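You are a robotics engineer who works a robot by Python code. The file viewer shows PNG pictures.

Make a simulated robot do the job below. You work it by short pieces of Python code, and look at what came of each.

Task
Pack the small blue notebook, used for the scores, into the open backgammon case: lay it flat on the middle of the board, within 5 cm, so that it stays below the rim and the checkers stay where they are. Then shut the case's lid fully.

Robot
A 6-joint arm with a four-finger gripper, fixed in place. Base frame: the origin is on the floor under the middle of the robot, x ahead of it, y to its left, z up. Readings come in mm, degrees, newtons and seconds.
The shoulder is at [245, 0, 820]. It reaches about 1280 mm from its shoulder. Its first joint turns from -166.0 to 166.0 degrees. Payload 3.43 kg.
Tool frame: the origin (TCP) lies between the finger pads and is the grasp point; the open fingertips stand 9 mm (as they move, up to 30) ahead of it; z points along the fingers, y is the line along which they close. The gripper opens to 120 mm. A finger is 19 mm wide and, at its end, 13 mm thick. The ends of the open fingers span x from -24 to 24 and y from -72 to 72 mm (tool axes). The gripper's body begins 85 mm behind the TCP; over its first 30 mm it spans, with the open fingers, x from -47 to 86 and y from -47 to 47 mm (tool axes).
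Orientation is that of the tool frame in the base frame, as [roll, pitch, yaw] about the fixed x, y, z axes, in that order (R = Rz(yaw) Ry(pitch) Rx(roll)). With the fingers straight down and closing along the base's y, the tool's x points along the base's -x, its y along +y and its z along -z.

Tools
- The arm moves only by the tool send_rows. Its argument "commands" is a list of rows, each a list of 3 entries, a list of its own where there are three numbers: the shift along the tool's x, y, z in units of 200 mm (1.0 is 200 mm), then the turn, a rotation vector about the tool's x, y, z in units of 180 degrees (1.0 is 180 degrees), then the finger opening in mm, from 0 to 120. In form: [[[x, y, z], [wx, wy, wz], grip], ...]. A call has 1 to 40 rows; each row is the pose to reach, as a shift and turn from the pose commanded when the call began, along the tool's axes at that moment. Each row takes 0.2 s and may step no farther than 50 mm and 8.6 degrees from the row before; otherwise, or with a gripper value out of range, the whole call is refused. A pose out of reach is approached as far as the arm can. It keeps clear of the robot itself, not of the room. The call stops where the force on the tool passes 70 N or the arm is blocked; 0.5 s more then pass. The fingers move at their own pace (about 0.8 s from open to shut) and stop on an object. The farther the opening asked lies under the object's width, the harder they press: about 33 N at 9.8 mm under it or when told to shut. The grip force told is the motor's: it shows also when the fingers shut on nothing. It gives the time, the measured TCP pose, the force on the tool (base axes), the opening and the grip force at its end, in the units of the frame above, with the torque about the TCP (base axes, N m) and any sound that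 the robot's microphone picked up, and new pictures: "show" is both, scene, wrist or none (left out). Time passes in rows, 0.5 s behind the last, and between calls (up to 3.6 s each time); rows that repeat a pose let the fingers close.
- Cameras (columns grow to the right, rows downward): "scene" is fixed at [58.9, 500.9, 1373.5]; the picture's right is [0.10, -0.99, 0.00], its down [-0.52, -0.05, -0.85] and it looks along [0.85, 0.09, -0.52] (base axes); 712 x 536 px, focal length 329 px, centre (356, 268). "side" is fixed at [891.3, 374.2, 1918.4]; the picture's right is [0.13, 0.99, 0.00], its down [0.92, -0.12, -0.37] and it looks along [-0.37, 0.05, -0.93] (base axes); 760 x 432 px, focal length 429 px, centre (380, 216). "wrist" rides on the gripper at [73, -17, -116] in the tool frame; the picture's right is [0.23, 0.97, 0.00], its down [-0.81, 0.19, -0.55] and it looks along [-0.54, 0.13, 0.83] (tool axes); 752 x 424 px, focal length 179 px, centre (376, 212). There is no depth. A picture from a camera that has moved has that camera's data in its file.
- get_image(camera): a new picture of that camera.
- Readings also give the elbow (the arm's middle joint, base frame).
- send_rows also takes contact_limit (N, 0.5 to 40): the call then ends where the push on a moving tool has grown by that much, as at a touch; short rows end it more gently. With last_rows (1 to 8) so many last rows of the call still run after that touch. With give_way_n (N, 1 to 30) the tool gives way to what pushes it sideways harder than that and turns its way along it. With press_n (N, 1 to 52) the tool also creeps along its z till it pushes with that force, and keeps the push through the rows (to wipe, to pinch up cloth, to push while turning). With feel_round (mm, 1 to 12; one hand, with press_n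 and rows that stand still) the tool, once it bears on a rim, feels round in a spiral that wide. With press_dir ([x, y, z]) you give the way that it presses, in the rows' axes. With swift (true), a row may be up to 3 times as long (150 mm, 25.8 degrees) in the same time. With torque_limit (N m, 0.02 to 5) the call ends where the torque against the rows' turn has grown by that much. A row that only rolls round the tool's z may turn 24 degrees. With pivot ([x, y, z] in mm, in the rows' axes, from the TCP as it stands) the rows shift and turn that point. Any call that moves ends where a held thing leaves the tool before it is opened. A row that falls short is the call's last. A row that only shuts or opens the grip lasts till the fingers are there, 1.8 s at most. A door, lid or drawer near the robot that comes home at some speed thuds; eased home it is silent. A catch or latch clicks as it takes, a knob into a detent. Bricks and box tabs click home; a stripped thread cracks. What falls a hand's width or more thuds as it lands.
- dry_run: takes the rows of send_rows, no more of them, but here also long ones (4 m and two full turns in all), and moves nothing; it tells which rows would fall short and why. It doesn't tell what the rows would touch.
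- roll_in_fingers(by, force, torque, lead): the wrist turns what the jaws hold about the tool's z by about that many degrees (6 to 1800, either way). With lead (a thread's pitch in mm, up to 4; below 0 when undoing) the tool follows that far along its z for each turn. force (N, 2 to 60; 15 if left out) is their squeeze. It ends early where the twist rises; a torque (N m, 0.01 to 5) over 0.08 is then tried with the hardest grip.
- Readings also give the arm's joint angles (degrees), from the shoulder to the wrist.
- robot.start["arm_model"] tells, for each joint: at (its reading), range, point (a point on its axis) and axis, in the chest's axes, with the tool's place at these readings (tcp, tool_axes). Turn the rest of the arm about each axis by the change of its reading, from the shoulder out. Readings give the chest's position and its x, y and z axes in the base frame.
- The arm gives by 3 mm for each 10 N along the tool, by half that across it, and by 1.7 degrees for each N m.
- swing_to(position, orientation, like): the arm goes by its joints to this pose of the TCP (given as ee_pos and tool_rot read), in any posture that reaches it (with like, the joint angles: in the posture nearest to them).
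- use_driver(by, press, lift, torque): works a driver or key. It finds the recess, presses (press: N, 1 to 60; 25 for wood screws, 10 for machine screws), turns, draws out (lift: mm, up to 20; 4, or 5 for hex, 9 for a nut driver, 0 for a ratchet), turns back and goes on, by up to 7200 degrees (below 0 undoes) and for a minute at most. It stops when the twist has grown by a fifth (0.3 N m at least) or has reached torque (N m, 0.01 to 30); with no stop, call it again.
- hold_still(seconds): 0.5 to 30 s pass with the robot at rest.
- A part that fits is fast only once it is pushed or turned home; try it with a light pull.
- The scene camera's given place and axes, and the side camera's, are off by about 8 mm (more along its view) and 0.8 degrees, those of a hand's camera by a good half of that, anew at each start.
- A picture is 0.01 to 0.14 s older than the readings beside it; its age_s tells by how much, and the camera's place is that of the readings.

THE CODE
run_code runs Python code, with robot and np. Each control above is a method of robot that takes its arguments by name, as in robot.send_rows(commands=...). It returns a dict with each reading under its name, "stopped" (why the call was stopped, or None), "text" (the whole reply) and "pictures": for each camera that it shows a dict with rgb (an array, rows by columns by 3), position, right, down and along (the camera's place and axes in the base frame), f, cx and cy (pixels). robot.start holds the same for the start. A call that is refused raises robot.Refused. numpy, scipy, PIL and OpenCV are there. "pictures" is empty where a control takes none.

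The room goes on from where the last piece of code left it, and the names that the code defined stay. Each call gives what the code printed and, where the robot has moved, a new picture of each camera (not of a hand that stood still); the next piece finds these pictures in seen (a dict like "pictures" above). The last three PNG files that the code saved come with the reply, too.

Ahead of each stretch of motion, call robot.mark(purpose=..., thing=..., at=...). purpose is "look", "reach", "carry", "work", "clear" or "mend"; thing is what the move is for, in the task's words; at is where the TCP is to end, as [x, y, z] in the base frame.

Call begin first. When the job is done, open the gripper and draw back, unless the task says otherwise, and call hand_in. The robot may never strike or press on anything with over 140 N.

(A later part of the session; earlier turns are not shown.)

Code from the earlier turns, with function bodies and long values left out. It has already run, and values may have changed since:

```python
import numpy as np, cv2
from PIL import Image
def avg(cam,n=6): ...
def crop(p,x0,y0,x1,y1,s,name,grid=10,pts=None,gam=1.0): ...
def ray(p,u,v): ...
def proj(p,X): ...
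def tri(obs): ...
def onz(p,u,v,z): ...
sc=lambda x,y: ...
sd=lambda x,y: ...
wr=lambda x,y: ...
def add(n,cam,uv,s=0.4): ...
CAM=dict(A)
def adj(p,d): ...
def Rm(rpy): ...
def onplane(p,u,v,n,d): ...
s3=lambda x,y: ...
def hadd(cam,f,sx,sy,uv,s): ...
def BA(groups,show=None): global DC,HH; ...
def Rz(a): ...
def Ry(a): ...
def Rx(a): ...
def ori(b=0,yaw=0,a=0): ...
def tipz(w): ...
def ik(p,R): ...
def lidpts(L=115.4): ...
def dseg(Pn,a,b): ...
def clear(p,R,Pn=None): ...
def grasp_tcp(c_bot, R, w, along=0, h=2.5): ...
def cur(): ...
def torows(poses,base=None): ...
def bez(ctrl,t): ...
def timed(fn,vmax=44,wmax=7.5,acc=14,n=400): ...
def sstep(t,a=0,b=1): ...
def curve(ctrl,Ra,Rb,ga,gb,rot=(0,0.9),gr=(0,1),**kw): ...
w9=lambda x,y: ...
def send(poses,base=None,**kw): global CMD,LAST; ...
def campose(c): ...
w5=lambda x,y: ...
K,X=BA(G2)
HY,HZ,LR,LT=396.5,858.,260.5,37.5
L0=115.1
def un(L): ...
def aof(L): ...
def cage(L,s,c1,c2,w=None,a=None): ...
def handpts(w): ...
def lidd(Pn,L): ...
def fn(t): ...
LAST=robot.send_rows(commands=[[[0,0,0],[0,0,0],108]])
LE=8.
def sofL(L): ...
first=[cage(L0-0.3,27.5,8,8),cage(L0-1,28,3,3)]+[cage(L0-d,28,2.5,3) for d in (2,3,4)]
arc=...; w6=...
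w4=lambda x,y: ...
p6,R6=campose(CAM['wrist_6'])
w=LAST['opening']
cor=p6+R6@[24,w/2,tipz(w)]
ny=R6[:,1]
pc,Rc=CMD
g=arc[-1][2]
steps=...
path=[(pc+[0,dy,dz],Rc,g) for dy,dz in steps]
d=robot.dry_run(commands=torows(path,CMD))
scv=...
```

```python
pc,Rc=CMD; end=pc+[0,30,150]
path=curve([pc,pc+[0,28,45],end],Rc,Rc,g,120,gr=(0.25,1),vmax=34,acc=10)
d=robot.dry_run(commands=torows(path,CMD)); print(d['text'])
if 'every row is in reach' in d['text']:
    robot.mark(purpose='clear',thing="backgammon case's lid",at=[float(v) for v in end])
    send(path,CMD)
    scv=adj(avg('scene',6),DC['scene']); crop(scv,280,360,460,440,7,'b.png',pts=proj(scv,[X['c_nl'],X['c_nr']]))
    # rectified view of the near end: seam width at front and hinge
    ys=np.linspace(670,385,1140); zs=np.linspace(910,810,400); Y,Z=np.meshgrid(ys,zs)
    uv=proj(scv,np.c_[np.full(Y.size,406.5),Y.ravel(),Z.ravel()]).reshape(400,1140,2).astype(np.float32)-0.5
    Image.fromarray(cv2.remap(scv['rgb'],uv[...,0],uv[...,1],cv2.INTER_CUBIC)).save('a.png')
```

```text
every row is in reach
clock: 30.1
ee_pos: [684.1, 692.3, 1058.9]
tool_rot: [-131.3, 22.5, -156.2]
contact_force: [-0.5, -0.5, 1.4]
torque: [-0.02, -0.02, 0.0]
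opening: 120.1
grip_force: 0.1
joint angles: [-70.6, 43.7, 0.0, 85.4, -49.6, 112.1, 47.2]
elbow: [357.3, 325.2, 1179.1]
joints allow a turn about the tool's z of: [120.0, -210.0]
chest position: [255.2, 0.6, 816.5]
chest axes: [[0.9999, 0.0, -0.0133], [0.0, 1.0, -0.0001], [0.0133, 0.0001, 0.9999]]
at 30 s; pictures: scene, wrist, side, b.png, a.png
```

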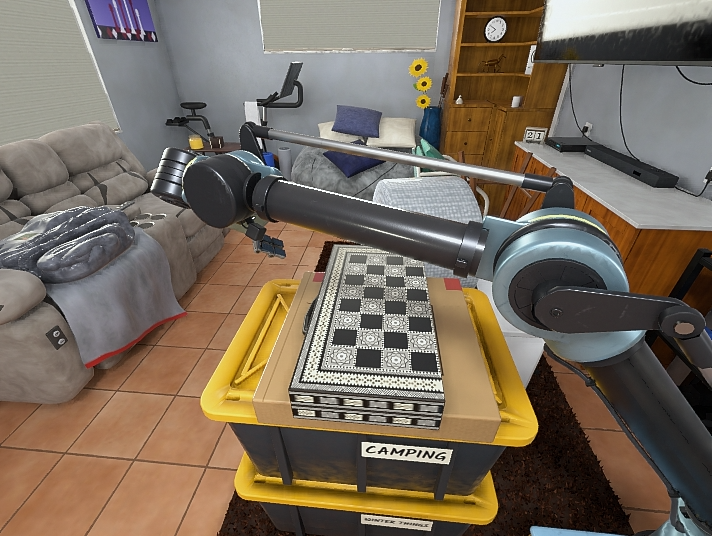

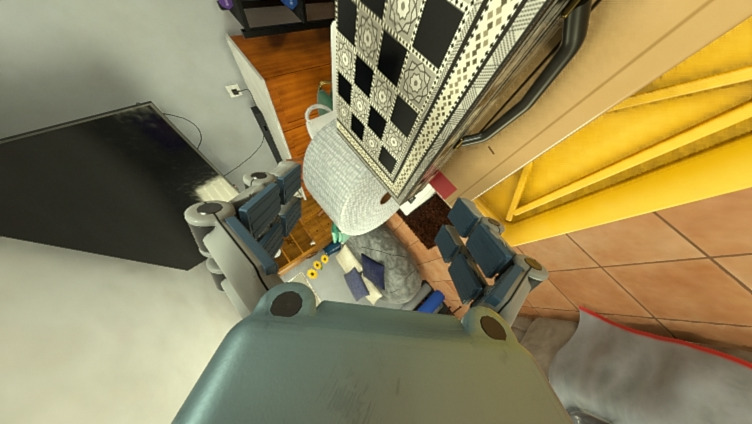

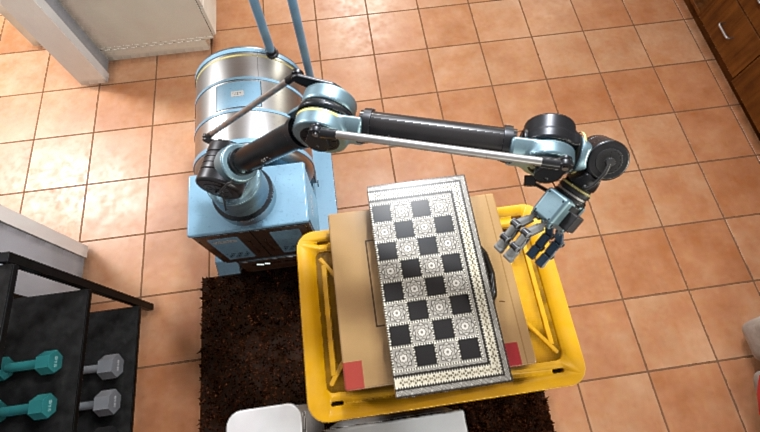

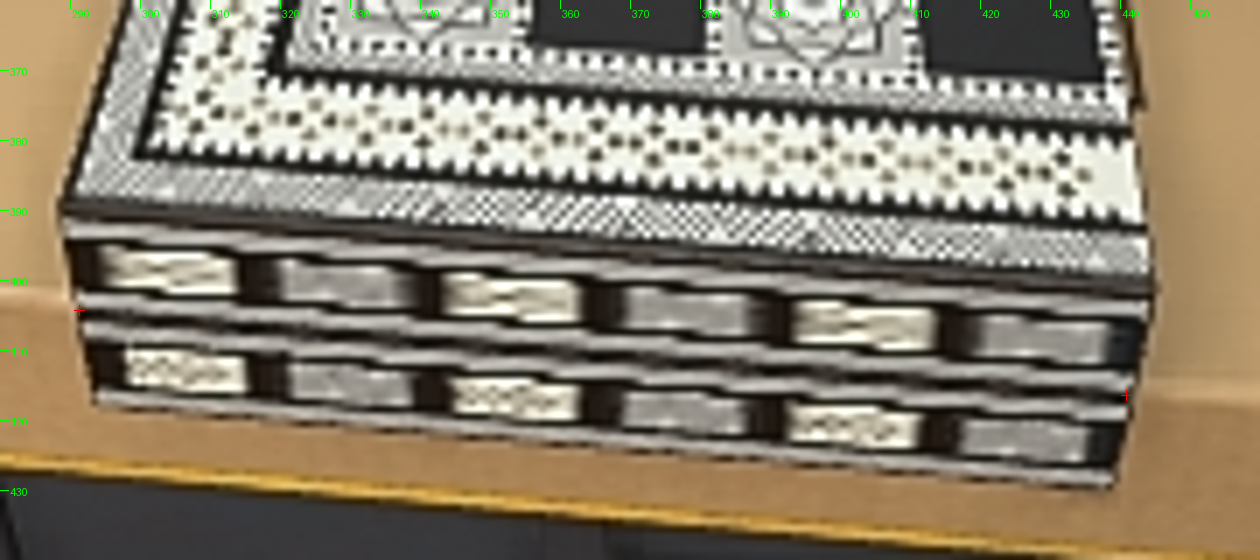

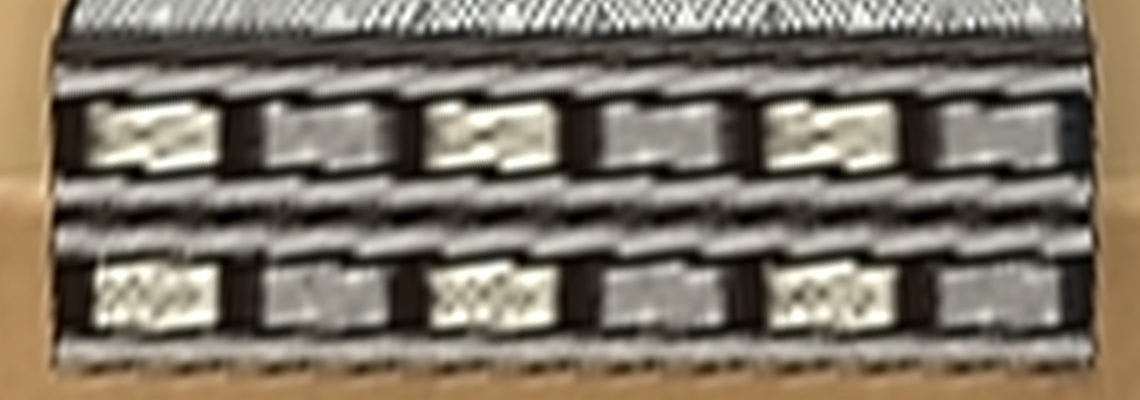

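Request:
hand_in()

```text
Handed in.
```

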